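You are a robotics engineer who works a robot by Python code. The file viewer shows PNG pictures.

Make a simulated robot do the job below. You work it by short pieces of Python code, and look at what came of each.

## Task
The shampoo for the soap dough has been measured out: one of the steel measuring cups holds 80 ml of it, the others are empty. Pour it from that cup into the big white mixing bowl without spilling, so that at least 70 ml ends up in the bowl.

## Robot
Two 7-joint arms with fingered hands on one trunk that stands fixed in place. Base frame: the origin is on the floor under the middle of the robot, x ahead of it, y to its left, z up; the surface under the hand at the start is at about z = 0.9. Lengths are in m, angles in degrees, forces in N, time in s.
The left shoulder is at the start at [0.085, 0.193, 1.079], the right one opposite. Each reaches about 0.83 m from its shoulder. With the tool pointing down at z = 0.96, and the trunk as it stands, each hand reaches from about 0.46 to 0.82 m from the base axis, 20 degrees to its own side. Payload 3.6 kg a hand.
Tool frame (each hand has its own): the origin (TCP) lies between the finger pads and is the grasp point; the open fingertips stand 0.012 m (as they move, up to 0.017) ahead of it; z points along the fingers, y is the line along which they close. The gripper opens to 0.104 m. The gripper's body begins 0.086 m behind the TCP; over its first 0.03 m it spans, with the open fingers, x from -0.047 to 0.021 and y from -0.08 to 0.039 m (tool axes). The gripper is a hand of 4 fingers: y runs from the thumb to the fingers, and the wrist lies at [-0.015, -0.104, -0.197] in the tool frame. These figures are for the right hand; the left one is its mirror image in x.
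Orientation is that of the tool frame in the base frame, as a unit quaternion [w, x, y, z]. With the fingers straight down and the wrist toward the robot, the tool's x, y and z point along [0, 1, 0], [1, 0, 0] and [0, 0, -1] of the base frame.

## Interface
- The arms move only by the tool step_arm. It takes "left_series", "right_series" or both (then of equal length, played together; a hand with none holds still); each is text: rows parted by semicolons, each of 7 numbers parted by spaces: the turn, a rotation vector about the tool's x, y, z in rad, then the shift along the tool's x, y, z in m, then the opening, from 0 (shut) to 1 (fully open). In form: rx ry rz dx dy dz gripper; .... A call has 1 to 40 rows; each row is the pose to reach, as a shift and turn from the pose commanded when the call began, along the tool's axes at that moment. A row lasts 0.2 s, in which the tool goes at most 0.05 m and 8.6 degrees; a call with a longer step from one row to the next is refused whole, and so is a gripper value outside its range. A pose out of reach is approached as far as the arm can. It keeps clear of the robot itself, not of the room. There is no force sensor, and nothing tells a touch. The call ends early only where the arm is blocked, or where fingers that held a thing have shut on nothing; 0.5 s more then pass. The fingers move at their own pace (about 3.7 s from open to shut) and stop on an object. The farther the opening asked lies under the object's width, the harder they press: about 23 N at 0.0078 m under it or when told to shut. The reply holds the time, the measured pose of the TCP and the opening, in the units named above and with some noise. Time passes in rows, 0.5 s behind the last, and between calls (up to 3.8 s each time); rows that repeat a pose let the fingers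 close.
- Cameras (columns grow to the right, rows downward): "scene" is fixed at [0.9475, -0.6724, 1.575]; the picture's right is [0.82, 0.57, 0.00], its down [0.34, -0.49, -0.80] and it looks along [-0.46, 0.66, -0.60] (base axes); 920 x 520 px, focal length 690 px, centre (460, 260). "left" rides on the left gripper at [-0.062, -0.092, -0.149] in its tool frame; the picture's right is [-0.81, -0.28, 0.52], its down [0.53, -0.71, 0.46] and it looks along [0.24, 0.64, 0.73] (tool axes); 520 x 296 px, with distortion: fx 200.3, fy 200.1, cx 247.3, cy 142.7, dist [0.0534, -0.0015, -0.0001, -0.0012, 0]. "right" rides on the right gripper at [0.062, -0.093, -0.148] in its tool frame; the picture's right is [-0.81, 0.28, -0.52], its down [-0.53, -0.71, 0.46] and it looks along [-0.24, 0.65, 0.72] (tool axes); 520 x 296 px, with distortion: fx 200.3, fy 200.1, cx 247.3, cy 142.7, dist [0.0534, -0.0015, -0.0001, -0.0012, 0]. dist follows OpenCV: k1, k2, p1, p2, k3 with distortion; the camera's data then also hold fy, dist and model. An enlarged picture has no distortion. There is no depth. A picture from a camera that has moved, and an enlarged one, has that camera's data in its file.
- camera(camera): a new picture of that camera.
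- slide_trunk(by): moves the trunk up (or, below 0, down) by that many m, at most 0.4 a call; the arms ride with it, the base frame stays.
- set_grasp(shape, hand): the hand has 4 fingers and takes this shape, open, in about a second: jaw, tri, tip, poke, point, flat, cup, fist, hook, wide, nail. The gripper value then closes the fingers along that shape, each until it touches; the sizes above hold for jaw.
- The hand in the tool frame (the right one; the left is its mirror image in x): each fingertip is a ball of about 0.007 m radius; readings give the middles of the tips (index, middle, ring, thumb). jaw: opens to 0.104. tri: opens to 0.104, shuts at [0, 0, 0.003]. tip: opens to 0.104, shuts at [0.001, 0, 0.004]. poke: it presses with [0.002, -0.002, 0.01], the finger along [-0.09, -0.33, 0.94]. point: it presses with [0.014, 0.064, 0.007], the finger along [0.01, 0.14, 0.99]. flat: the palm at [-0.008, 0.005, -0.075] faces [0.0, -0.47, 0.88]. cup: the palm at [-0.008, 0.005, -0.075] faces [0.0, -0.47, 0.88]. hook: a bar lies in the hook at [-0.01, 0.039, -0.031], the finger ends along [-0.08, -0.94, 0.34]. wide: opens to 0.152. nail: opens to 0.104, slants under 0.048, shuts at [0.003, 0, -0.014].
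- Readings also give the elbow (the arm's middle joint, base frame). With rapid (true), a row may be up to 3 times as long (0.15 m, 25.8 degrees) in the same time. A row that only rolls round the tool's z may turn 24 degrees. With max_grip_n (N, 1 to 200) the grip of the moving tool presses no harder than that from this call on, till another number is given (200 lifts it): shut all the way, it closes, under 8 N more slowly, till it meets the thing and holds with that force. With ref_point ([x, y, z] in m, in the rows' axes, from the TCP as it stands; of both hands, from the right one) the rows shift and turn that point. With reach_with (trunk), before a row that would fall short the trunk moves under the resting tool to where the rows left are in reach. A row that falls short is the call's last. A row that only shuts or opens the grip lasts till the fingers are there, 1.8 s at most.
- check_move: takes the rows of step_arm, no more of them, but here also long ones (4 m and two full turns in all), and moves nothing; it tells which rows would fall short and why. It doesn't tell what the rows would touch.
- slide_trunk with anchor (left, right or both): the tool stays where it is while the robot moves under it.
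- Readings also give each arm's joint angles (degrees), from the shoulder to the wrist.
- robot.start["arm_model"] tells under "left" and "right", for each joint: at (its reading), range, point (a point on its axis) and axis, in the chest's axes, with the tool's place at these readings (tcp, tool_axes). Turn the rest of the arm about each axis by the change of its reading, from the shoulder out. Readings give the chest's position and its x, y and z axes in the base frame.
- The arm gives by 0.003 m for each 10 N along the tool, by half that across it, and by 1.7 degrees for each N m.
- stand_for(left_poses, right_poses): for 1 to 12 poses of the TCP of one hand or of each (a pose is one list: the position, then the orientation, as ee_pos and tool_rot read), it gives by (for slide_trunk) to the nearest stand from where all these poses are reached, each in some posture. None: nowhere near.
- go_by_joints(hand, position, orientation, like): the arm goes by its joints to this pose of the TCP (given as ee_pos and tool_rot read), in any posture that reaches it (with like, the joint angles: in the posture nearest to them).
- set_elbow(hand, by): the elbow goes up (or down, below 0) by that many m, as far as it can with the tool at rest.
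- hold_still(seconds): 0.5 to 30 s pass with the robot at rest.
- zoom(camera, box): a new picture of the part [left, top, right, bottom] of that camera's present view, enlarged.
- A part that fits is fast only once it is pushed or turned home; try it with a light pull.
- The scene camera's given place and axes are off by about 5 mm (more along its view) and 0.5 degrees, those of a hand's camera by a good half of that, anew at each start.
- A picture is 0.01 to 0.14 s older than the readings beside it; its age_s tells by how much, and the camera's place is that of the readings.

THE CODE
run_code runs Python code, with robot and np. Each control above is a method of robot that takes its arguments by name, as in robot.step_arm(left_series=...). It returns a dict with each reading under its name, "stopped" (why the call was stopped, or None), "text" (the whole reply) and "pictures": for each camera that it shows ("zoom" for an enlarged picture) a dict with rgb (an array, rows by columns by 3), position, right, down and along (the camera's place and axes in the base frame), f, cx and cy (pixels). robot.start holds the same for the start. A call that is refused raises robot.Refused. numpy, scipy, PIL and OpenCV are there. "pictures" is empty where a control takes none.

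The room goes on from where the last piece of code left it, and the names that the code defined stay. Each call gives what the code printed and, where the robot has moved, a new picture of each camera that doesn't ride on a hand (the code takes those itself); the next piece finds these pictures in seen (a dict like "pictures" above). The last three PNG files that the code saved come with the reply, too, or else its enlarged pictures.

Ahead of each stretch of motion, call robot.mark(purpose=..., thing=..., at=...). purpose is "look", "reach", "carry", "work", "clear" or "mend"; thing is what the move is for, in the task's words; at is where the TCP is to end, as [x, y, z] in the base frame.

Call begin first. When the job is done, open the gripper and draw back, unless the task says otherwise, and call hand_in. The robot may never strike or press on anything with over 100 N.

Request:
begin()

```text
The code runs in /workdir/runs/start0.
t: 0.0
left_ee_pos: [0.5995, 0.065, 1.2306]
left_tool_rot: [0.0, 0.707, 0.707, 0.001]
left_gripper_width: 0.1037
left_shape: jaw
left_fingertips: [[-0.0059, 0.0578, 0.0022], [0.011, 0.0595, 0.004], [0.0277, 0.0601, -0.0006], [0.0008, -0.0592, 0.0025]]
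left_joint angles: [143.3, 7.7, -43.2, 59.4, 48.9, -115.2, 34.8]
left_elbow: [0.3708, 0.2159, 1.2057]
right_ee_pos: [0.5016, -0.2859, 1.2912]
right_tool_rot: [0.0, 0.707, 0.707, 0.001]
right_gripper_width: 0.1038
right_shape: jaw
right_fingertips: [[0.0058, 0.0578, 0.0036], [-0.0111, 0.0593, 0.0041], [-0.0281, 0.0587, 0.0006], [0.0003, -0.0593, 0.0024]]
right_joint angles: [19.1, 141.5, 47.0, 69.6, 123.0, -86.0, 18.6]
right_elbow: [0.171, -0.3695, 1.3251]
trunk travel left (down, up): [-0.309, 0.227]
chest position: [0.0685, -0.001, 1.0907]
chest axes: [[0.8311, 0.0003, -0.5561], [-0.0004, 1.0, 0.0], [0.5561, 0.0002, 0.8311]]
at 0 s; pictures: scene
```

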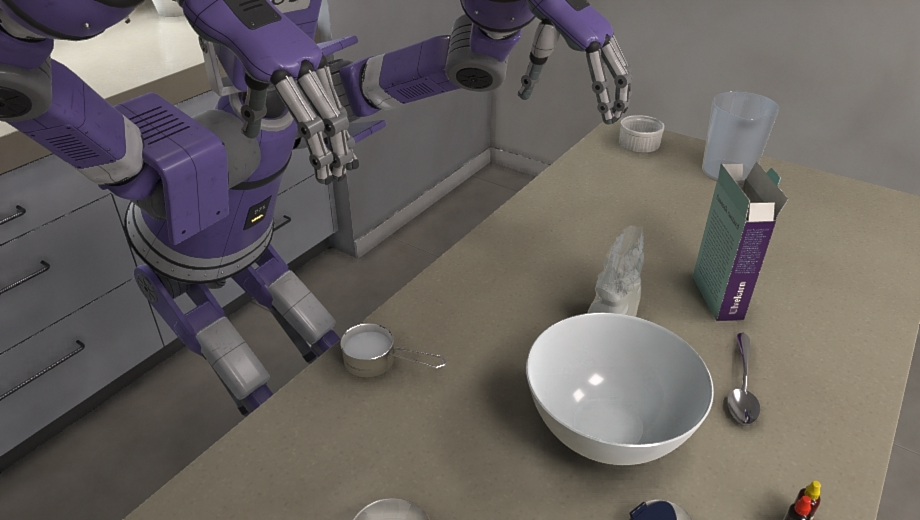

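```python
from PIL import Image
import json
print({k:v for k,v in robot.start.items() if k not in('pictures','text')})
def save(p,name,s=1):
    im=Image.fromarray(np.array(p['rgb']).astype('uint8'))
    if s!=1: im=im.resize((im.width*s,im.height*s),Image.LANCZOS)
    im.save(name)
def info(p): return {k:v for k,v in p.items() if k!='rgb'}
S=robot.start['pictures']['scene']; print(info(S))
L0=robot.camera(camera='left')['pictures']['left']; R0=robot.camera(camera='right')['pictures']['right']
print(info(L0),info(R0))
save(L0,'l.png',2);save(R0,'r.png',2)
z=robot.zoom(camera='scene',box=[320,300,470,400])['pictures']['zoom'];print(info(z),z['rgb'].shape);save(z,'z.png')
```

```text
{'stopped': None, 't': 0.0, 'left_ee_pos': [0.5995, 0.065, 1.2306], 'left_tool_rot': [0.0, 0.707, 0.707, 0.001], 'left_gripper_width': 0.1037, 'left_shape': 'jaw', 'left_fingertips': [[-0.0059, 0.0578, 0.0022], [0.011, 0.0595, 0.004], [0.0277, 0.0601, -0.0006], [0.0008, -0.0592, 0.0025]], 'left_joint angles': [143.3, 7.7, -43.2, 59.4, 48.9, -115.2, 34.8], 'left_elbow': [0.3708, 0.2159, 1.2057], 'right_ee_pos': [0.5016, -0.2859, 1.2912], 'right_tool_rot': [0.0, 0.707, 0.707, 0.001], 'right_gripper_width': 0.1038, 'right_shape': 'jaw', 'right_fingertips': [[0.0058, 0.0578, 0.0036], [-0.0111, 0.0593, 0.0041], [-0.0281, 0.0587, 0.0006], [0.0003, -0.0593, 0.0024]], 'right_joint angles': [19.1, 141.5, 47.0, 69.6, 123.0, -86.0, 18.6], 'right_elbow': [0.171, -0.3695, 1.3251], 'trunk travel left (down, up)': [-0.309, 0.227], 'chest position': [0.0685, -0.001, 1.0907], 'chest axes': [[0.8311, 0.0003, -0.5561], [-0.0004, 1.0, 0.0], [0.5561, 0.0002, 0.8311]], 'arm_model': {'left': {'at': [143.34, 7.7, -43.15, 59.44, 48.86, -115.17, 34.76], 'range': [[-66.0, 170.0], [-23.0, 147.0], [-147.0, 147.0], [2.0,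 144.0], [-164.0, 164.0], [-115.0, 115.0], [-172.0, 172.0]], 'point': [[0.02, 0.1246, 0.0], [0.02, 0.1926, 0.0], [0.0754, 0.2052, 0.0744], [0.1891, 0.2147, 0.2629], [0.1975, 0.1806, 0.3529], [0.167, 0.0796, 0.5179], [0.2189, 0.0796, 0.4998]], 'axis': [[0.0, -1.0, 0.0], [-0.8022, 0.0, 0.5971], [-0.5917, -0.134, -0.7949], [0.607, -0.723, -0.3299], [0.1559, 0.5154, -0.8426], [-0.1875, -0.8221, -0.5376], [-0.9441, -0.0004, 0.3298]], 'slides': [False, False, False, False, False, False, False], 'tcp': [0.3634, 0.0647, 0.412], 'tool_axes': [[-0.0007, 1.0, -0.0009], [0.8315, 0.0011, 0.5555], [0.5555, -0.0003, -0.8315]]}, 'right': {'at': [19.05, 141.5, 46.97, 69.56, 122.98, -86.05, 18.6], 'range': [[-66.0, 170.0], [-23.0, 147.0], [-147.0, 147.0], [2.0, 144.0], [-164.0, 164.0], [-115.0, 115.0], [-172.0, 172.0]], 'point': [[0.02, -0.1246, 0.0], [0.02, -0.1926, 0.0], [-0.0039, -0.2509, 0.0692], [-0.0452, -0.3702, 0.2498], [-0.0226, -0.3637, 0.3436], [0.051, -0.3013, 0.514], [0.1029, -0.3013, 0.4959]], 'axis': [[0.0, -1.0, 0.0], [-0.9452, 0.0, -0.3265], [-0.2555, -0.6226, 0.7397], [-0.8296, 0.534, 0.1629], [0.3759, 0.3185, 0.8702], [0.1053, -0.9477, 0.3014], [0.9444, 0.0003, -0.3289]], 'slides': [False, False, False, False, False, False, False], 'tcp': [0.2475, -0.2862, 0.4082], 'tool_axes': [[-0.0004, 1.0, -0.0001], [0.831, 0.0004, 0.5562], [0.5562, 0.0001, -0.831]]}}}
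{'position': array([ 0.9475, -0.6724,  1.575 ]), 'right': array([0.8227, 0.5685, 0.    ]), 'down': array([ 0.3396, -0.4914, -0.802 ]), 'along': array([-0.456 ,  0.6598, -0.5973]), 'f': 690.0, 'cx': 460.0, 'cy': 260.0, 'age_s': 0.065}
{'position': array([0.5054, 0.0025, 1.3793]), 'right': array([-0.2722, -0.8113, -0.5174]), 'down': array([-0.7149,  0.5304, -0.4556]), 'along': array([ 0.6441,  0.2458, -0.7244]), 'f': 200.3, 'cx': 247.3, 'cy': 142.7, 'fy': 200.1, 'dist': array([ 0.0534, -0.0015, -0.0001, -0.0012,  0.    ]), 'model': 'radial', 'age_s': 0.026} {'position': array([ 0.4084, -0.2244,  1.4407]), 'right': array([ 0.2748, -0.8104,  0.5175]), 'down': array([-0.7115, -0.5334, -0.4575]), 'along': array([ 0.6468, -0.2424, -0.7231]), 'f': 200.3, 'cx': 247.3, 'cy': 142.7, 'fy': 200.1, 'dist': array([ 0.0534, -0.0015, -0.0001, -0.0012,  0.    ]), 'model': 'radial', 'age_s': 0.051}
{'position': array([ 0.9475, -0.6724,  1.575 ]), 'right': array([0.8227, 0.5685, 0.    ]), 'down': array([ 0.3396, -0.4914, -0.802 ]), 'along': array([-0.456 ,  0.6598, -0.5973]), 'f': 3588.1, 'cx': 798.0, 'cy': -208.0, 'age_s': 0.065} (520, 920, 3)
at 0 s; pictures: l.png, r.png, z.png
```

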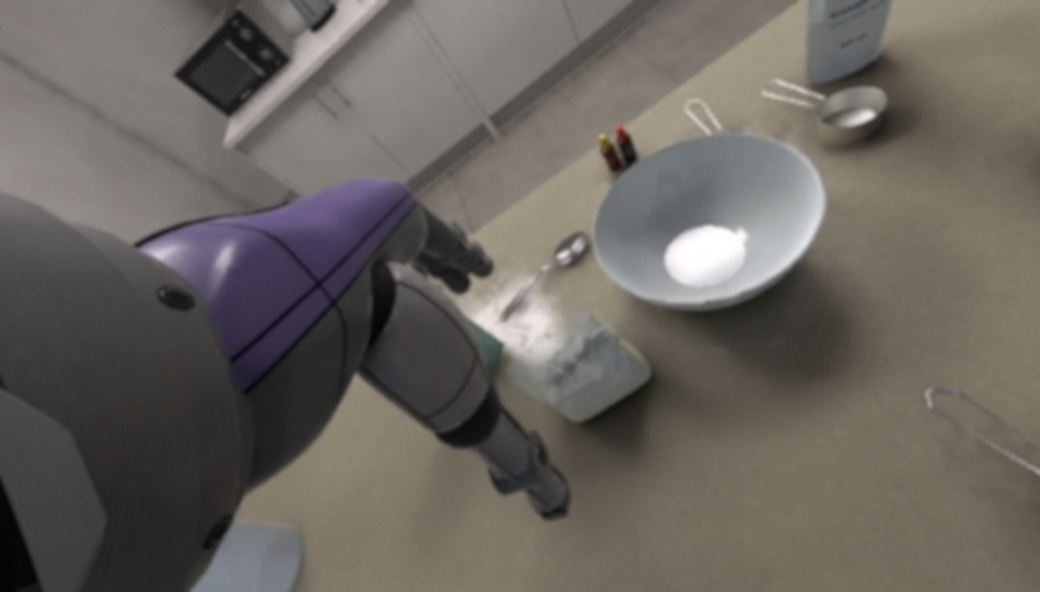

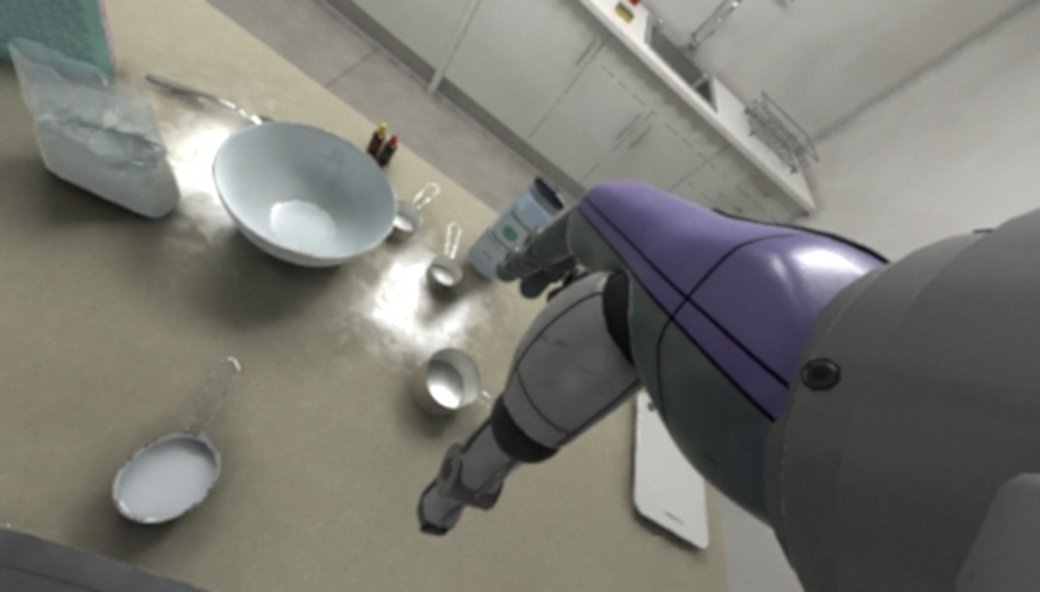

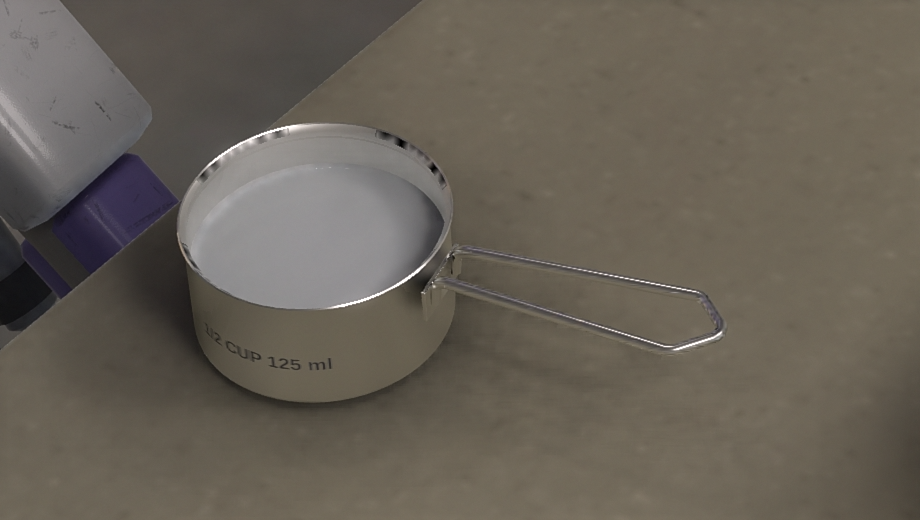

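```python
zc=z
zb=robot.zoom(camera='scene',box=[480,290,780,480])['pictures']['zoom'];save(zb,'zb.png')
zr=robot.zoom(camera='right',box=[20,160,170,280])['pictures']['zoom'];save(zr,'zr.png');print(info(zr),zr['rgb'].shape)
zr2=robot.zoom(camera='right',box=[90,40,270,230])['pictures']['zoom'];save(zr2,'zr2.png');print(info(zr2))
print(info(zb))
```

```text
{'position': array([ 0.4084, -0.2244,  1.4407]), 'right': array([ 0.2748, -0.8104,  0.5175]), 'down': array([-0.7115, -0.5334, -0.4575]), 'along': array([ 0.6468, -0.2424, -0.7231]), 'f': 505.9, 'cx': 624.4, 'cy': -41.3, 'age_s': 0.051} (295, 520, 3)
{'position': array([ 0.4084, -0.2244,  1.4407]), 'right': array([ 0.2748, -0.8104,  0.5175]), 'down': array([-0.7115, -0.5334, -0.4575]), 'along': array([ 0.6468, -0.2424, -0.7231]), 'f': 314.9, 'cx': 361.7, 'cy': 159.2, 'age_s': 0.051}
{'position': array([ 0.9475, -0.6724,  1.575 ]), 'right': array([0.8227, 0.5685, 0.    ]), 'down': array([ 0.3396, -0.4914, -0.802 ]), 'along': array([-0.456 ,  0.6598, -0.5973]), 'f': 1888.5, 'cx': -5.3, 'cy': -82.1, 'age_s': 0.065}
at 0 s; pictures: zb.png, zr.png, zr2.png
```

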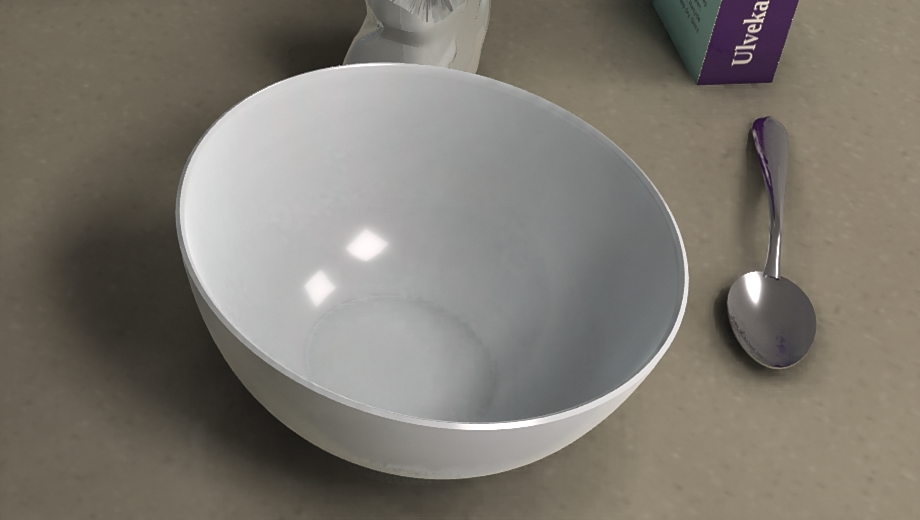

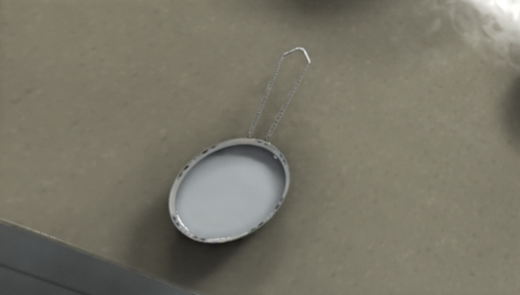

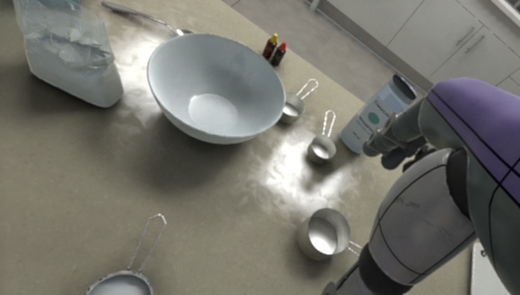

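```python
import cv2
from scipy.optimize import least_squares
from scipy.spatial.transform import Rotation as Rot, Slerp
np.set_printoptions(precision=4,suppress=True,linewidth=160)
def ray(p,u,v):
    if 'dist' in p:
        K=np.array([[p['f'],0,p['cx']],[0,p['fy'],p['cy']],[0,0,1]])
        x,y=cv2.undistortPoints(np.array([[[u,v]]],float),K,np.array(p['dist']))[0,0]
    else: x,y=(u-p['cx'])/p['f'],(v-p['cy'])/p['f']
    d=x*p['right']+y*p['down']+p['along'];return d/np.linalg.norm(d)
def onz(p,u,v,z):
    d=ray(p,u,v);return p['position']+d*(z-p['position'][2])/d[2]
def proj(p,P):
    P=np.atleast_2d(P)-p['position'];x=P@p['right']/(P@p['along']);y=P@p['down']/(P@p['along'])
    if 'dist' in p:
        k1,k2,p1,p2,k3=p['dist'];r=x*x+y*y;s=1+k1*r+k2*r*r
        x,y=x*s+2*p1*x*y+p2*(r+2*x*x),y*s+p1*(r+2*y*y)+2*p2*x*y
    return np.c_[p['cx']+p['f']*x,p['cy']+p['f']*y]
def tri(*obs):
    A=np.zeros((3,3));b=np.zeros(3)
    for p,u,v in obs:
        d=ray(p,u,v);M=np.eye(3)-np.outer(d,d);A+=M;b+=M@p['position']
    X=np.linalg.solve(A,b)
    return X,[np.linalg.norm(np.cross(X-p['position'],ray(p,u,v))).round(4) for p,u,v in obs]
def fitc(obs,x0):
    def f(x):
        return [np.linalg.norm(onz(p,u,v,x[2])[:2]-x[:2])-x[3] for p,pts in obs for u,v in pts]
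    r=least_squares(f,x0);return r.x,np.abs(r.fun).max()
cupS=[(178,225),(190,185),(225,152),(270,130),(320,123),(380,130),(425,155),(447,182),(454,212),(440,250),(400,286),(350,304),(305,309),(250,302),(205,277),(184,250)]
cupR=[(169,205),(178,176),(205,151),(240,138),(270,142),(286,160),(290,180),(281,205),(255,230),(215,243),(185,237),(172,221)]
print('cup',fitc([(zc,cupS),(zr,cupR)],[.5,-.2,.94,.035]))
bowlS=[(176,210),(190,150),(235,104),(300,72),(380,62),(470,72),(560,106),(630,157),(675,220),(689,280),(675,335),(630,385),(560,418),(480,429),(400,419),(310,387),(240,337),(195,278)]
bowlR=[(147,66),(156,47),(175,36),(200,33),(235,39),(265,57),(282,82),(286,102),(277,122),(255,135),(225,138),(190,129),(163,108),(151,87)]
bowlL=[(u/2,v/2) for u,v in [(593,235),(610,190),(660,150),(730,131),(790,143),(820,175),(826,205),(805,255),(755,293),(690,309),(635,297),(603,268)]]
print('bowl',fitc([(zb,bowlS),(zr2,bowlR)],[.7,-.1,1,.11]))
print('bowl',fitc([(zb,bowlS),(zr2,bowlR),(L0,bowlL)],[.7,-.1,1,.11]))
print('handle tip',tri((zc,721,330),(zr,301,48)),tri((zc,721,330),(zr,301,48),(L0,928/2,391/2)))
print('handle root',tri((zc,457,250),(zr,250,136)),tri((zc,437,283),(zr,268,140)))
print('spoon tip',tri((zb,767,118),(zr2,102,5)))
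for zz in (.88,.89,.9,.91):
    print(zz,'cup bottom front',onz(zc,312,402,zz),'edge',onz(zc,420,0,zz),onz(zc,0,350,zz),onz(zr,0,219,zz),onz(zr,195,294,zz))
```

```text
cup (array([ 0.4496, -0.1715,  0.9191,  0.0366]), np.float64(0.004618882212859193))
bowl (array([ 0.7798, -0.0999,  0.9925,  0.1075]), np.float64(0.008838170388239044))
bowl (array([ 0.7797, -0.1009,  0.9936,  0.1075]), np.float64(0.008178752043140267))
handle tip (array([ 0.5639, -0.1449,  0.921 ]), [np.float64(0.0044), np.float64(0.0044)]) (array([ 0.5652, -0.1469,  0.924 ]), [np.float64(0.0045), np.float64(0.0051), np.float64(0.0025)])
handle root (array([ 0.4865, -0.1568,  0.9154]), [np.float64(0.0039), np.float64(0.0039)]) (array([ 0.4895, -0.1695,  0.9149]), [np.float64(0.0034), np.float64(0.0034)])
spoon tip (array([0.8642, 0.1816, 0.8868]), [np.float64(0.0044), np.float64(0.0044)])
0.88 cup bottom front [ 0.4646 -0.1994  0.88  ] edge [ 0.3829 -0.0555  0.88  ] [ 0.3833 -0.2326  0.88  ] [ 0.3879 -0.0547  0.88  ] [ 0.3862 -0.1892  0.88  ]
0.89 cup bottom front [ 0.4716 -0.2062  0.89  ] edge [ 0.391  -0.0644  0.89  ] [ 0.3914 -0.2389  0.89  ] [ 0.3882 -0.0577  0.89  ] [ 0.3866 -0.1899  0.89  ]
0.9 cup bottom front [ 0.4785 -0.2131  0.9   ] edge [ 0.3992 -0.0733  0.9   ] [ 0.3995 -0.2452  0.9   ] [ 0.3886 -0.0608  0.9   ] [ 0.387  -0.1905  0.9   ]
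0.91 cup bottom front [ 0.4855 -0.2199  0.91  ] edge [ 0.4073 -0.0822  0.91  ] [ 0.4076 -0.2515  0.91  ] [ 0.389  -0.0638  0.91  ] [ 0.3874 -0.1911  0.91  ]
at 0 s; pictures: none, as the robot has not moved
```

```python
zh=robot.zoom(camera='scene',box=[180,20,420,200])['pictures']['zoom'];save(zh,'zh.png')
zhl=robot.zoom(camera='scene',box=[480,0,680,140])['pictures']['zoom'];save(zhl,'zhl.png')
zg=robot.zoom(camera='scene',box=[540,150,820,340])['pictures']['zoom'];save(zg,'zg.png')
def Rq(q): return Rot.from_quat([q[1],q[2],q[3],q[0]])
def qR(R): x,y,z,w=R.as_quat(); return [w,x,y,z]
st=robot.start
for h,p in(('right',zh),('left',zhl)):
    T=Rq(st[h+'_tool_rot']).apply(st[h+'_fingertips'])+st[h+'_ee_pos']
    print(h,T,proj(p,T),proj(R0 if h=='right' else L0,T)*2)
```

```text
right [[ 0.5594 -0.2801  1.2877]
 [ 0.5609 -0.297   1.2872]
 [ 0.5603 -0.314   1.2906]
 [ 0.4423 -0.2856  1.2887]] [[606.3001 384.3154]
 [572.1837 409.2248]
 [529.6023 421.223 ]
 [327.9643 292.4198]] [[508.0522 271.438 ]
 [532.1276 286.2014]
 [559.0021 300.0826]
 [439.6613 502.0319]]
left [[0.6573 0.0591 1.2285]
 [0.659  0.076  1.2267]
 [0.6596 0.0927 1.2313]
 [0.5403 0.0658 1.228 ]] [[566.5519 404.1479]
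 [592.8321 392.463 ]
 [617.7394 362.2298]
 [260.8864 316.946 ]] [[477.8587 267.5285]
 [454.9694 283.1082]
 [426.8562 294.2141]
 [542.4229 498.9659]]
at 0 s; pictures: zh.png, zhl.png, zg.png
```

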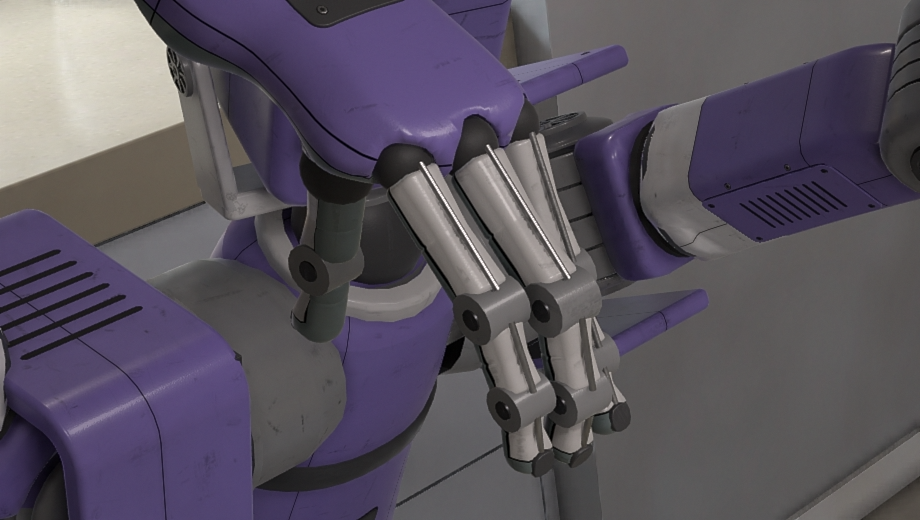

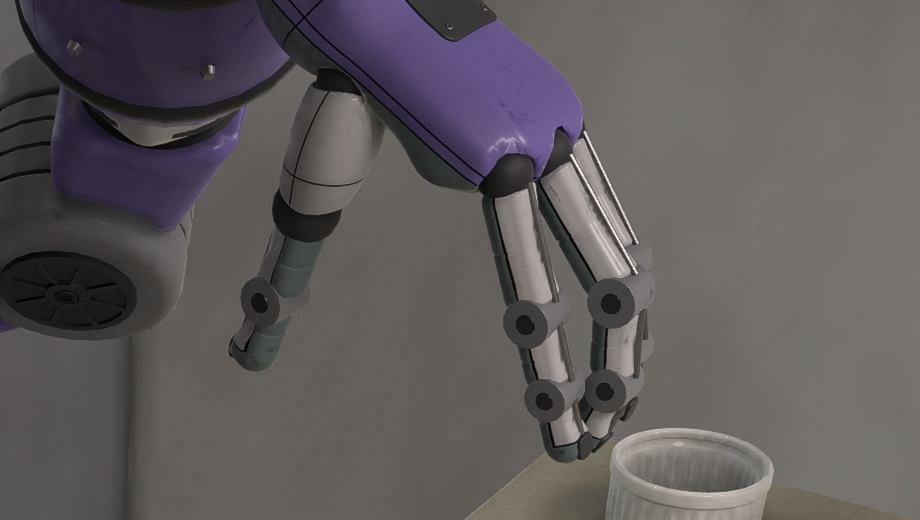

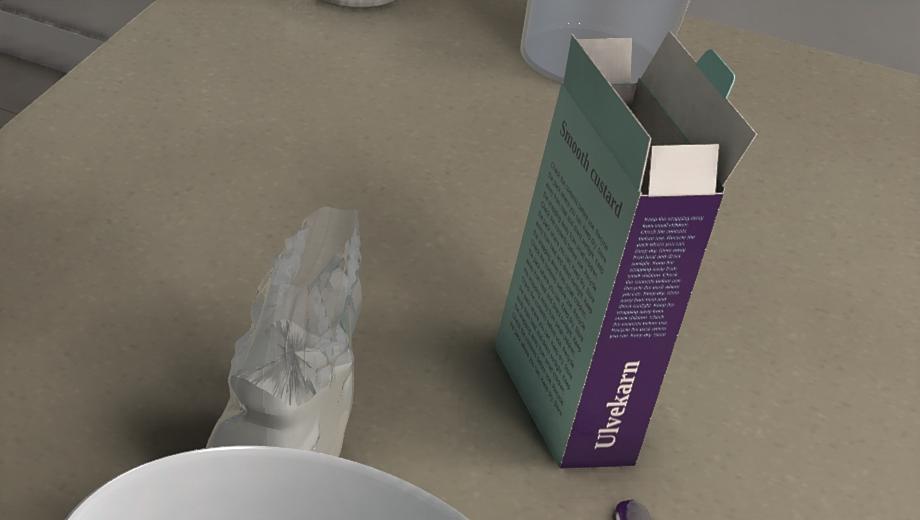

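```python
def adj(p,c):
    M=np.c_[p['right'],p['down'],p['along']];M2=M@Rot.from_rotvec(c[3:6]).as_matrix()
    q=dict(p);q['position']=p['position']+M@c[:3];q['right'],q['down'],q['along']=M2.T;return q
TR=Rq(st['right_tool_rot']).apply(st['right_fingertips'])+st['right_ee_pos']
TL=Rq(st['left_tool_rot']).apply(st['left_fingertips'])+st['left_ee_pos']
def circ(c,n=360):
    t=np.linspace(0,2*np.pi,n,endpoint=False);return np.c_[c[0]+c[3]*np.cos(t),c[1]+c[3]*np.sin(t),np.full(n,c[2])]
def cres(p,c,pts):
    U=proj(p,circ(c,720));out=[]
    for q in np.array(pts,float):
        i=np.argmin(((U-q)**2).sum(1));t=U[(i+1)%720]-U[i-1];t/=np.linalg.norm(t);d=q-U[i];out.append(t[0]*d[1]-t[1]*d[0])
    return np.array(out)
cupB=[(203,356),(230,380),(270,397),(312,402),(360,397),(405,377),(435,350)]
extra=[]
def BA(x):
    cs,cr,cl=x[:6],x[6:12],x[12:18];cup=x[18:22];bowl=x[22:26];ht=x[26:29];zt,rb,ex=x[29:32]
    r=[cs[:3]/[.005,.005,.008],cs[3:]/.0087,cr[:3]/.003,cr[3:]/.005,cl[:3]/.003,cl[3:]/.005]
    r+=[(proj(adj(zh,cs),TR)-[(608,413),(570,447),(527,455),(318,322)]).ravel()/5]
    r+=[(proj(adj(zhl,cs),TL[[0,1,3]])-[(563,440),(592,432),(254,350)]).ravel()/5]
    r+=[cres(adj(zc,cs),cup,cupS)/2,cres(adj(zr,cr),cup,cupR)/1]
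    r+=[cres(adj(zb,cs),bowl,bowlS)/2,cres(adj(zr2,cr),bowl,bowlR)/1.5,cres(adj(L0,cl),bowl,bowlL)/1.5]
    r+=[(proj(adj(zc,cs),ht)[0]-(721,330))/3,(proj(adj(zr,cr),ht)[0]-(301,48))/1.5,(proj(adj(L0,cl),ht)[0]-(464,195.5))/1.5]
    r+=[cres(adj(zc,cs),[cup[0],cup[1],zt+.001,rb],cupB)/3,[(rb-(cup[3]-.003))/.002]]
    r+=[[(onz(adj(p,c),u,v,zt)[0]-ex)/.001 for p,c,u,v in[(zc,cs,420,0),(zc,cs,0,350),(zr,cr,0,219),(zr,cr,195,294)]]]
    for e in extra: r+=e(x)
    return np.concatenate(r)
x0=np.r_[np.zeros(18),.45,-.17,.92,.036,.78,-.1,.99,.107,.564,-.145,.92,.885,.033,.387]
sol=least_squares(BA,x0,x_scale=.01);X=sol.x;sd=np.sqrt(np.diag(np.linalg.inv(sol.jac.T@sol.jac)))
def rep():
    for n,a,b in[('cs',0,6),('cr',6,12),('cl',12,18),('cup',18,22),('bowl',22,26),('ht',26,29),('zt rb ex',29,32)]:print(n,X[a:b],sd[a:b])
    print(sol.cost,len(sol.fun))
rep()
cs,cr,cl=X[:6],X[6:12],X[12:18]
g=adj(zg,cs);r0=adj(R0,cr);l0=adj(L0,cl)
print('bag top far',tri((g,340,209),(r0,12/2,42/2)),'near',tri((g,285,330),(r0,140/2,90/2)))
print('bag bottom',onz(r0,158/2,216/2,X[29]),onz(r0,50/2,170/2,X[29]),onz(l0,650/2,375/2,X[29]),onz(l0,580/2,420/2,X[29]))
b=[onz(g,u,v,X[29]) for u,v in[(561,467),(635,465),(496,347)]];print('box',b)
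for h in(.15,.18,.2,.22):print(h,proj(g,b[0]+[0,0,h]))
print('big cup',onz(r0,447/2,378/2,X[29]+.045),'bottle',onz(r0,490/2,265/2,X[29]))
```

```text
cs [-0.0048 -0.0052  0.005   0.0088  0.0078 -0.0003] [0.0026 0.0021 0.003  0.0029 0.0033 0.0029]
cr [-0.0011 -0.      0.0029  0.0016 -0.0003 -0.002 ] [0.0023 0.002  0.0021 0.0036 0.004  0.0039]
cl [-0.0011  0.0001 -0.002  -0.0017  0.0001  0.    ] [0.0023 0.0025 0.0022 0.0044 0.0041 0.0046]
cup [ 0.4519 -0.1707  0.9381  0.0355] [0.0021 0.0021 0.003  0.0002]
bowl [ 0.7736 -0.0979  1.0033  0.1057] [0.0014 0.0023 0.0025 0.0006]
ht [ 0.5625 -0.1444  0.9368] [0.0018 0.0022 0.003 ]
zt rb ex [0.9024 0.0339 0.39  ] [0.0034 0.0008 0.0025]
19.317978875556253 122
bag top far (array([0.6899, 0.139 , 1.0443]), [np.float64(0.0004), np.float64(0.0004)]) near (array([0.7091, 0.0478, 1.0443]), [np.float64(0.0127), np.float64(0.0127)])
bag bottom [0.6829 0.0287 0.9024] [0.6696 0.1277 0.9024] [0.6816 0.0273 0.9024] [0.6724 0.1251 0.9024]
box [array([0.8215, 0.1846, 0.9024]), array([0.8541, 0.2091, 0.9024]), array([0.7565, 0.2691, 0.9024])]
0.15 [[629.0644 237.6751]]
0.18 [[644.2768 186.505 ]]
0.2 [[654.7495 151.2778]]
0.22 [[665.4993 115.1183]]
big cup [ 0.6591 -0.3726  0.9474] bottle [ 0.9271 -0.3797  0.9024]
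at 0 s; pictures: none, as the robot has not moved
```

```python
AM=st['arm_model']['right']
def fk(q,s=st):
    Rm=np.eye(3);t=np.zeros(3);pts=[]
    for i in range(7):
        p=np.array(AM['point'][i]);a=np.array(AM['axis'][i]);pts.append(Rm@p+t)
        Ri=Rot.from_rotvec(a/np.linalg.norm(a)*np.radians(q[i]-AM['at'][i])).as_matrix()
        t=t+Rm@(p-Ri@p);Rm=Rm@Ri
    C=np.array(s['chest axes']).T;c=np.array(s['chest position'])
    return c+C@(Rm@np.array(AM['tcp'])+t),Rot.from_matrix(C@Rm@np.array(AM['tool_axes']).T),np.array(pts)@C.T+c
lo,hi=np.array(AM['range']).T
def ik(P,R,q0,s=st):
    def f(q):
        p,r,_=fk(q,s);return np.r_[(p-P)*1000,(r*R.inv()).as_rotvec()*200,(q-q0)*.003]
    r=least_squares(f,np.clip(q0,lo+.1,hi-.1),bounds=(lo,hi));return r.x,np.linalg.norm(r.fun[:6])
Rdown=Rot.from_matrix(np.array([[0,1,0],[1,0,0],[0,0,-1.]]).T)
def ori(phi,t,b=0):
    # phi: azimuth of closing line; t: tilt about it (+ = pouring sense); b: fingers higher than thumb
    return Rot.from_euler('z',phi,degrees=True)*Rot.from_euler('y',-b,degrees=True)*Rot.from_euler('x',-t,degrees=True)*Rdown
q0=np.array(st['right_joint angles']);print(fk(q0)[0],fk(q0)[2]);print(ori(0,-35).as_matrix())
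for phi in (60,75,90,103):
  for a in (20,30,40):
    q,e=ik(np.array([.452,-.171,.932]),ori(phi,-a),q0);print(phi,a,q.round(),round(e,1),fk(q)[2][[3,5]].ravel().round(3))
print()
for phi,t,P in[(10,-30,[.75,-.14,1.06]),(10,0,[.75,-.13,1.06]),(20,30,[.75,-.12,1.06]),(30,60,[.75,-.1,1.06]),(40,85,[.75,-.1,1.06]),(10,85,[.75,-.1,1.06]),(60,85,[.75,-.1,1.06])]:
    q,e=ik(np.array(P),ori(phi,t),q);print(phi,t,q.round(),round(e,1),fk(q)[2][[3,5]].ravel().round(3))
    print(robot.stand_for(right_poses=[list(P)+qR(ori(phi,t))])['text'])
print(robot.stand_for(right_poses=[[.452,-.171,.932]+qR(ori(90,-30))])['text'])
```

```text
[ 0.5012 -0.2866  1.2927] [[ 0.0852 -0.1256  1.0796]
 [ 0.0852 -0.1936  1.0796]
 [ 0.1038 -0.2519  1.1504]
 [ 0.1698 -0.3712  1.3235]
 [ 0.2407 -0.3646  1.389 ]
 [ 0.3964 -0.3019  1.4898]
 [ 0.4296 -0.3019  1.4459]]
[[ 0.      1.      0.    ]
 [ 0.8192  0.      0.5736]
 [ 0.5736  0.     -0.8192]]
60 20 [-21. 118.  52. 108. 139. -53. -30.] 0.0 [ 0.232 -0.459  1.16   0.47  -0.302  1.112]
60 30 [-27. 120.  54. 100. 148. -60. -33.] 0.0 [ 0.247 -0.453  1.15   0.496 -0.317  1.095]
60 40 [-33. 122.  56.  93. 156. -66. -35.] 0.0 [ 0.262 -0.446  1.138  0.52  -0.331  1.073]
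75 20 [-27. 123.  57. 100. 145. -64. -45.] 0.0 [ 0.26  -0.442  1.158  0.504 -0.293  1.112]
75 30 [-32. 126.  59.  92. 151. -72. -45.] 0.0 [ 0.279 -0.43   1.148  0.533 -0.301  1.095]
75 40 [-38. 130.  60.  83. 157. -79. -45.] 0.0 [ 0.298 -0.417  1.135  0.559 -0.308  1.073]
90 20 [-32. 129.  61.  93. 147. -75. -57.] 0.0 [ 0.287 -0.421  1.156  0.534 -0.275  1.112]
90 30 [-37. 133.  62.  84. 152. -83. -55.] 0.0 [ 0.309 -0.403  1.145  0.564 -0.275  1.095]
90 40 [-41. 138.  63.  75. 156. -91. -53.] 0.0 [ 0.328 -0.385  1.13   0.59  -0.275  1.073]
103 20 [-35. 134.  63.  87. 147. -83. -66.] 0.0 [ 0.309 -0.401  1.153  0.555 -0.254  1.112]
103 30 [-39. 139.  64.  78. 150. -92. -63.] 0.0 [ 0.33  -0.379  1.142  0.584 -0.248  1.095]
103 40 [ -44.  144.   65.   69.  153. -101.  -60.] 0.0 [ 0.349 -0.356  1.126  0.61  -0.242  1.073]

10 -30 [-43. 147.  90.  52. 113. -55.  18.] 27.3 [ 0.355 -0.339  1.143  0.63  -0.273  1.208]
by: None
10 0 [-40. 147.  90.  68.  81. -60.  29.] 48.5 [ 0.352 -0.339  1.157  0.594 -0.197  1.228]
by: None
20 30 [-41. 147.  90.  81.  59. -65.  22.] 65.8 [ 0.353 -0.339  1.153  0.559 -0.144  1.209]
by: 0.0
30 60 [-46. 147.  90.  93.  32. -67.  12.] 72.6 [ 0.359 -0.339  1.127  0.525 -0.104  1.155]
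by: 0.0
40 85 [-55. 147.  90.  98.   5. -66.   2.] 54.1 [ 0.363 -0.339  1.086  0.513 -0.091  1.09 ]
by: -0.1
10 85 [-55. 147.  90.  99.   5. -82.   6.] 130.4 [ 0.363 -0.339  1.088  0.505 -0.087  1.092]
by: None
60 85 [-55. 147.  90.  94.   7. -53.  -1.] 5.4 [ 0.363 -0.339  1.087  0.526 -0.1    1.092]
by: 0.0
by: 0.0
at 0 s; pictures: scene
```

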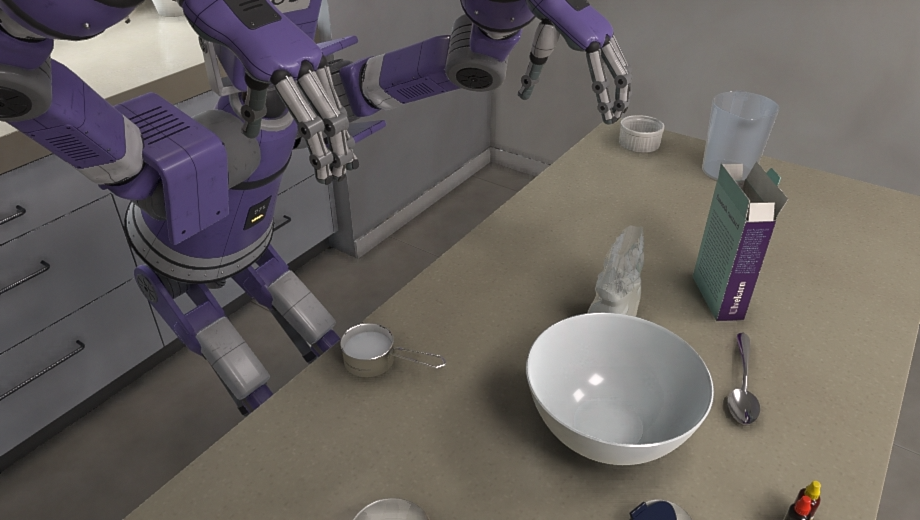

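```python
rng=np.random.default_rng(0)
def best(P,R,n=12,s=st,seed=None):
    out=[]
    for k in range(n):
        qs=rng.uniform(lo,hi) if seed is None else np.array(seed,float)+rng.normal(0,8,7)
        def f(q):
            p,r,_=fk(q,s);m=np.minimum(q-lo,hi-q)
            return np.r_[(p-P)*1000,(r*R.inv()).as_rotvec()*200,np.maximum(0,35-m)*.02]
        r=least_squares(f,np.clip(qs,lo+1,hi-1),bounds=(lo,hi),max_nfev=80)
        if np.linalg.norm(r.fun[:6])<.5: out.append((np.minimum(r.x-lo,hi-r.x).min(),r.x))
    out.sort(key=lambda t:-t[0]);return out
G=np.array([.452,-.171,.932])
for phi,a in[(-40,35),(-40,25),(-35,30),(95,30),(95,20)]:
    R=ori(phi,-a,3);print(phi,a,robot.stand_for(right_poses=[list(G)+qR(R)])['text'])
    for m,q in best(G,R,8)[:4]:print('  ',round(m),q.round(),fk(q)[2][[3,5]].ravel().round(3))
```

```text
-40 35 by: -0.2
-40 25 by: 0.1
-35 30 by: 0.1
95 30 by: -0.1
   27 [ 138.   46. -111.   81.  -30.   88.  122.] [ 0.316 -0.4    1.128  0.573 -0.274  1.09 ]
   24 [ 132.   48. -101.   81.  -35.   91.  126.] [ 0.315 -0.405  1.106  0.573 -0.274  1.09 ]
   12 [-37. 135.  62.  81. -26.  86. 118.] [ 0.316 -0.396  1.143  0.573 -0.274  1.09 ]
   12 [-37. 135.  62.  81. -26.  86. 118.] [ 0.316 -0.396  1.143  0.573 -0.274  1.09 ]
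95 20 by: 0.0
   28 [125.  53. -87.  90. 134. -87. -51.] [ 0.296 -0.426  1.085  0.543 -0.277  1.106]
   22 [113.  52. -69.  90. -54.  93. 134.] [ 0.299 -0.421  1.048  0.543 -0.277  1.106]
at 0 s; pictures: scene
```

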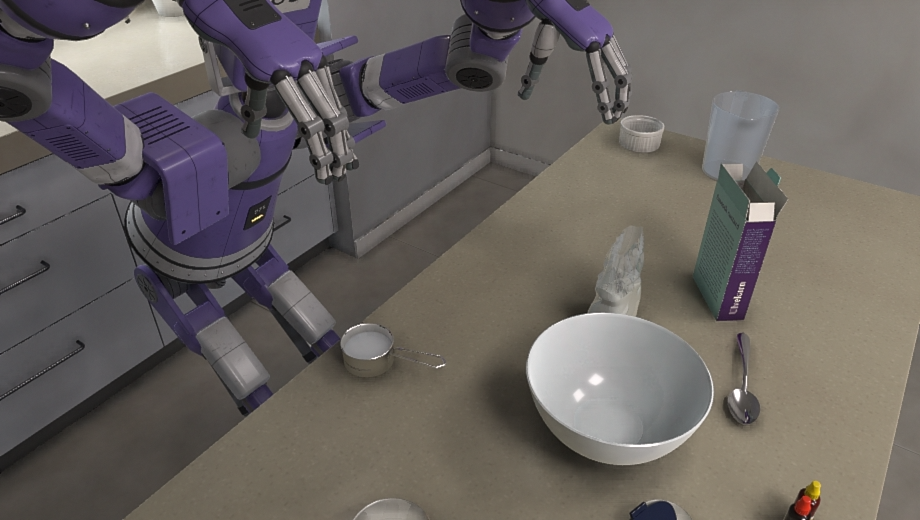

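```python
CUP=np.array([.452,-.171]);ZT=.901;H=.036;RC=.0355
def Rz(a): return Rot.from_euler('z',a,degrees=True)
def uv(a): return np.array([np.cos(np.radians(a)),np.sin(np.radians(a)),0])
class Plan:
    def __init__(s,phi,a,b,delta,G,C=None):
        s.R=ori(phi,-a,b);s.G=np.array(G);s.lipaz=phi+90+delta
        s.C=np.r_[CUP,ZT+H] if C is None else np.array(C);s.lip=s.C+RC*uv(s.lipaz)
    def W(s,az,th): return Rot.from_rotvec(uv(az+90)*np.radians(th))*Rz(az-s.lipaz)
    def pose(s,lip,az,th):
        W=s.W(az,th);return np.array(lip)+W.apply(s.G-s.lip),W*s.R
def rows(poses,P0,R0_,g):
    out=[]
    for i,(P,R) in enumerate(poses):
        gi=g[i] if np.ndim(g) else g
        out.append(' '.join('%.5f'%v for v in np.r_[(R0_.inv()*R).as_rotvec(),R0_.inv().apply(P-P0),gi]))
    return '; '.join(out)
def pl(ps): return [[float(v) for v in list(P)+qR(R)] for P,R in ps]
Wt=np.array([-.015,-.104,-.197]);SH=np.array([.085,-.193,1.079])
for phi,a,b,dl in[(-35,30,3,25),(95,30,3,25),(90,30,3,25),(90,25,3,25),(90,30,5,15)]:
    p=Plan(phi,a,b,dl,G)
    for az0,az1 in[(100,100),(110,130),(130,130)]:
        ps=[p.pose([.755,-.11,1.06-.03*th/120],az0+(az1-az0)*th/120,th) for th in(0,20,40,60,80,100,120)]
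        print(phi,a,b,dl,az0,az1,np.round([np.linalg.norm(P+R.apply(Wt)-SH) for P,R in ps],3),robot.stand_for(right_poses=pl(ps))['text'],robot.stand_for(right_poses=pl(ps+[(G,p.R)]))['text'])
Ps=np.array(st['right_ee_pos']);Rs=Rq(st['right_tool_rot'])
for phi,a in[(95,30),(90,30),(90,25),(-35,30)]:
    R=ori(phi,-a,3)
    print(phi,a,robot.check_move(right_series=rows([(G+[0,0,.08],R),(G,R)],Ps,Rs,1))['text'])
```

```text
-35 30 3 25 100 100 [0.556 0.55  0.545 0.541 0.54  0.542 0.546] by: 0.0 by: None
-35 30 3 25 110 130 [0.578 0.566 0.545 0.518 0.491 0.469 0.462] by: None by: None
-35 30 3 25 130 130 [0.633 0.596 0.556 0.517 0.484 0.464 0.462] by: None by: None
95 30 3 25 100 100 [0.556 0.55  0.545 0.541 0.54  0.542 0.546] by: 0.0 by: 0.0
95 30 3 25 110 130 [0.578 0.566 0.545 0.518 0.491 0.469 0.462] by: None by: None
95 30 3 25 130 130 [0.633 0.596 0.556 0.517 0.484 0.464 0.462] by: None by: None
90 30 3 25 100 100 [0.556 0.55  0.545 0.541 0.54  0.542 0.546] by: 0.0 by: 0.0
90 30 3 25 110 130 [0.578 0.566 0.545 0.518 0.491 0.469 0.462] by: None by: None
90 30 3 25 130 130 [0.633 0.596 0.556 0.517 0.484 0.464 0.462] by: None by: None
90 25 3 25 100 100 [0.561 0.555 0.55  0.547 0.546 0.549 0.554] by: 0.0 by: 0.0
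90 25 3 25 110 130 [0.58  0.566 0.544 0.517 0.491 0.472 0.468] by: None by: None
90 25 3 25 130 130 [0.629 0.591 0.55  0.512 0.482 0.466 0.468] by: None by: None
90 30 5 15 100 100 [0.567 0.561 0.555 0.55  0.548 0.549 0.553] by: 0.0 by: 0.0
90 30 5 15 110 130 [0.593 0.582 0.562 0.534 0.503 0.477 0.462] by: None by: None
90 30 5 15 130 130 [0.653 0.618 0.577 0.534 0.497 0.471 0.462] by: None by: None
95 30 every row is in reach
right fingertips at the last pose, as now bent (base frame): [[0.439, -0.115, 0.936], [0.453, -0.112, 0.927], [0.47, -0.11, 0.922], [0.455, -0.23, 0.928]]
90 30 every row is in reach
right fingertips at the last pose, as now bent (base frame): [[0.444, -0.114, 0.936], [0.459, -0.112, 0.927], [0.475, -0.112, 0.922], [0.45, -0.231, 0.928]]
90 25 every row is in reach
right fingertips at the last pose, as now bent (base frame): [[0.444, -0.114, 0.935], [0.459, -0.112, 0.927], [0.476, -0.112, 0.924], [0.45, -0.231, 0.928]]
-35 30 right hand would fall short: row 1, 2 (row 1: joint 4 at its end (1 is at the shoulder); short by 0.017 m and 2.0 degrees; the last pose is in reach with the trunk moved by 0.1 m; with reach_with the robot looks for a place from which the rows are in reach)
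right fingertips at the last pose, as now bent (base frame): [[0.502, -0.199, 0.936], [0.495, -0.212, 0.927], [0.486, -0.226, 0.922], [0.403, -0.137, 0.928]]
at 0 s; pictures: scene
```

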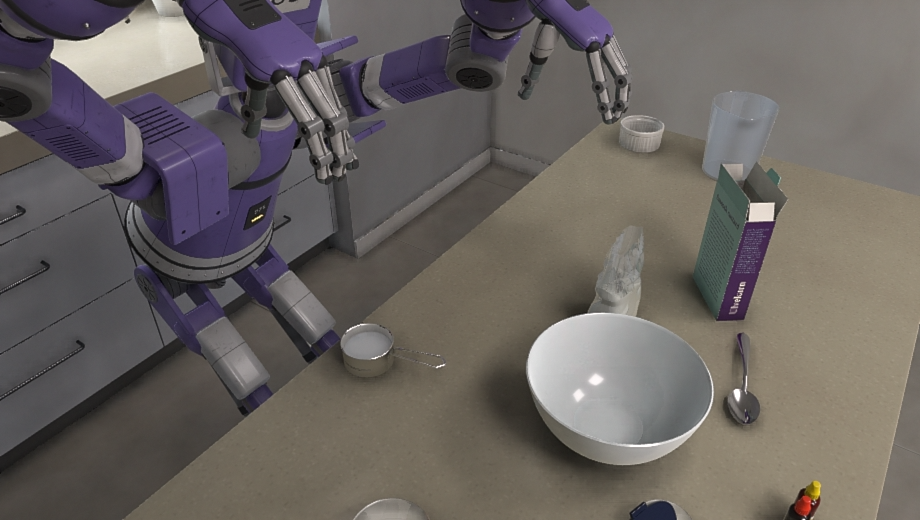

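```python
p=Plan(90,30,3,25,G)
def sm(t): t=np.clip(t,0,1);return t*t*(3-2*t)
LIP=np.array([.757,-.11,1.06])
def path(p,az0=100,az1=118):
    ps=[(p.G-p.R.apply([0,0,.0])+[0,0,.09],p.R),(p.G,p.R),(p.G+[0,0,.06],p.R)]
    l0=p.lip+[0,0,.06]
    for t in np.linspace(0,1,7)[1:]:
        l=l0+(LIP-l0)*t;l[2]=l0[2]+(LIP[2]-l0[2])*min(1,2*t);ps.append(p.pose(l,p.lipaz+(az0-p.lipaz)*t,0))
    for th in range(15,121,15): ps.append(p.pose(LIP-[0,0,.03*th/120],az0+(az1-az0)*sm(th/120),th))
    return ps
ps=path(p)
print(robot.check_move(right_series=rows(ps,Ps,Rs,1))['text'])
def track(ps,q,s=st):
    q=np.array(q,float);out=[]
    for P,R in ps:
        qp=q.copy()
        def f(q):
            pp,r,_=fk(q,s);m=np.minimum(q-lo,hi-q)
            return np.r_[(pp-P)*1000,(r*R.inv()).as_rotvec()*200,np.maximum(0,30-m)*.02,(q-qp)*.006]
        r=least_squares(f,np.clip(q,lo+.5,hi-.5),bounds=(lo,hi));q=r.x;out.append(q)
        print(q.round(),round(np.linalg.norm(r.fun[:6]),1),'elbow/wrist',fk(q,s)[2][[3,5]].ravel().round(3),'cam',(P+R.apply([.062,-.093,-.148])).round(3))
    return out
a=track(ps,[130,50,-95,85,135,-88,-50]);print()
b=track(ps,[138,46,-111,81,-30,88,122])
```

```text
right hand would fall short: row 9, 10, 11, 12, 13, 14, 15, 16, 17 (row 9: joint 2 at its end (1 is at the shoulder); short by 0.016 m and 6.0 degrees; another posture of the arm reaches the last pose; with reach_with the robot looks for a place from which the rows are in reach)
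right fingertips at the last pose, as now bent (base frame): [[0.793, -0.062, 1.078], [0.79, -0.065, 1.094], [0.782, -0.066, 1.11], [0.711, -0.139, 1.044]]
[133.  49. -86.  80. 144. -98. -39.] 0.0 elbow/wrist [ 0.31  -0.409  1.118  0.564 -0.284  1.18 ] cam [ 0.472 -0.272  1.176]
[123.  51. -87.  83. 138. -91. -46.] 0.0 elbow/wrist [ 0.306 -0.416  1.079  0.564 -0.284  1.09 ] cam [ 0.472 -0.272  1.086]
[129.  50. -85.  82. 141. -96. -41.] 0.0 elbow/wrist [ 0.309 -0.412  1.102  0.564 -0.284  1.15 ] cam [ 0.472 -0.272  1.146]
[130.  47. -82.  72. 138. -91. -32.] 0.0 elbow/wrist [ 0.317 -0.403  1.107  0.584 -0.31   1.171] cam [ 0.5   -0.271  1.167]
[132.  45. -83.  65. 134. -83. -22.] 0.0 elbow/wrist [ 0.323 -0.394  1.119  0.594 -0.323  1.192] cam [ 0.526 -0.261  1.188]
[136.  43. -85.  62. 129. -73.  -9.] 0.0 elbow/wrist [ 0.327 -0.385  1.134  0.598 -0.322  1.213] cam [ 0.552 -0.242  1.209]
[138.  41. -90.  62. 121. -62.   7.] 0.0 elbow/wrist [ 0.331 -0.378  1.143  0.602 -0.304  1.213] cam [ 0.582 -0.214  1.209]
[141.  37. -95.  61. 109. -53.  29.] 0.0 elbow/wrist [ 0.34  -0.36   1.154  0.609 -0.271  1.213] cam [ 0.617 -0.179  1.209]
[142.  30. -99.  56.  94. -51.  53.] 0.0 elbow/wrist [ 0.358 -0.323  1.162  0.625 -0.224  1.213] cam [ 0.66  -0.138  1.209]
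[143.  26. -97.  58.  80. -57.  54.] 0.0 elbow/wrist [ 0.363 -0.307  1.17   0.619 -0.184  1.227] cam [ 0.653 -0.101  1.203]
[142.  23. -96.  60.  67. -62.  51.] 0.0 elbow/wrist [ 0.368 -0.291  1.172  0.611 -0.144  1.229] cam [ 0.645 -0.069  1.187]
[142.  21. -96.  63.  55. -66.  48.] 0.0 elbow/wrist [ 0.373 -0.278  1.171  0.601 -0.107  1.22 ] cam [ 0.634 -0.043  1.162]
[141.  20. -98.  68.  44. -69.  46.] 0.0 elbow/wrist [ 0.376 -0.271  1.167  0.587 -0.076  1.198] cam [ 0.622 -0.026  1.129]
[ 141.   19. -101.   74.   33.  -71.   44.] 0.0 elbow/wrist [ 0.378 -0.267  1.163  0.572 -0.052  1.167] cam [ 0.611 -0.018  1.091]
[ 140.   18. -107.   79.   21.  -73.   44.] 0.0 elbow/wrist [ 0.38  -0.263  1.158  0.557 -0.036  1.126] cam [ 0.603 -0.018  1.049]
[ 140.   16. -114.   82.    9.  -77.   44.] 0.0 elbow/wrist [ 0.384 -0.255  1.153  0.546 -0.027  1.08 ] cam [ 0.601 -0.025  1.006]
[ 136.   15. -118.   83.   -4.  -81.   40.] 0.0 elbow/wrist [ 0.389 -0.248  1.132  0.542 -0.024  1.031] cam [ 0.605 -0.038  0.965]

[ 144.   48. -104.   80.  -28.   93.  134.] 0.0 elbow/wrist [ 0.303 -0.407  1.153  0.564 -0.284  1.18 ] cam [ 0.472 -0.272  1.176]
[ 136.   49. -107.   83.  -32.   85.  127.] 0.0 elbow/wrist [ 0.306 -0.412  1.119  0.564 -0.284  1.09 ] cam [ 0.472 -0.272  1.086]
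[ 142.   49. -105.   82.  -29.   91.  131.] 0.0 elbow/wrist [ 0.303 -0.41   1.143  0.564 -0.284  1.15 ] cam [ 0.472 -0.272  1.146]
[ 141.   47. -102.   72.  -31.   86.  141.] 0.0 elbow/wrist [ 0.31  -0.402  1.144  0.584 -0.31   1.171] cam [ 0.5   -0.271  1.167]
[ 145.   44. -107.   65.  -30.   77.  150.] 0.0 elbow/wrist [ 0.314 -0.392  1.16   0.594 -0.323  1.192] cam [ 0.526 -0.261  1.188]
[ 152.   41. -118.   62.  -26.   65.  160.] 0.0 elbow/wrist [ 0.315 -0.377  1.187  0.598 -0.322  1.213] cam [ 0.552 -0.242  1.209]
[ 157.   36. -129.   62.  -24.   51.  172.] 0.0 elbow/wrist [ 0.318 -0.359  1.209  0.602 -0.304  1.213] cam [ 0.582 -0.214  1.209]
[ 160.   27. -147.   58.   -4.   39.  172.] 19.3 elbow/wrist [ 0.33  -0.319  1.229  0.617 -0.288  1.202] cam [ 0.617 -0.179  1.209]
[ 156.   25. -147.   57.    3.   24.  172.] 59.8 elbow/wrist [ 0.343 -0.312  1.212  0.627 -0.276  1.165] cam [ 0.66  -0.138  1.209]
[ 154.   19. -147.   44.   -9.   35.  172.] 73.0 elbow/wrist [ 0.357 -0.279  1.209  0.646 -0.26   1.204] cam [ 0.653 -0.101  1.203]
[ 141.    1. -147.    2.  -25.   60.  172.] 65.6 elbow/wrist [ 0.391 -0.182  1.149  0.662 -0.196  1.25 ] cam [ 0.645 -0.069  1.187]
[ 142.   -4. -147.    2.  -38.   59.  172.] 63.5 elbow/wrist [ 0.388 -0.155  1.152  0.657 -0.145  1.257] cam [ 0.634 -0.043  1.162]
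[ 141.   -9. -147.    2.  -51.   57.  172.] 66.3 elbow/wrist [ 0.384 -0.13   1.149  0.653 -0.095  1.251] cam [ 0.622 -0.026  1.129]
[ 140.  -13. -147.    2.  -64.   55.  172.] 75.6 elbow/wrist [ 0.38  -0.106  1.139  0.648 -0.049  1.233] cam [ 0.611 -0.018  1.091]
[ 137.  -17. -147.    2.  -78.   53.  172.] 89.7 elbow/wrist [ 0.376 -0.086  1.125  0.643 -0.01   1.206] cam [ 0.603 -0.018  1.049]
[ 133.  -20.  -76.    2. -164.   52.  172.] 104.9 elbow/wrist [ 0.364 -0.059  1.131  0.638  0.023  1.17 ] cam [ 0.601 -0.025  1.006]
[ 129.  -23.  -92.    2. -164.   51.  172.] 120.2 elbow/wrist [ 0.36  -0.045  1.103  0.633  0.049  1.129] cam [ 0.605 -0.038  0.965]
at 0 s; pictures: scene
```

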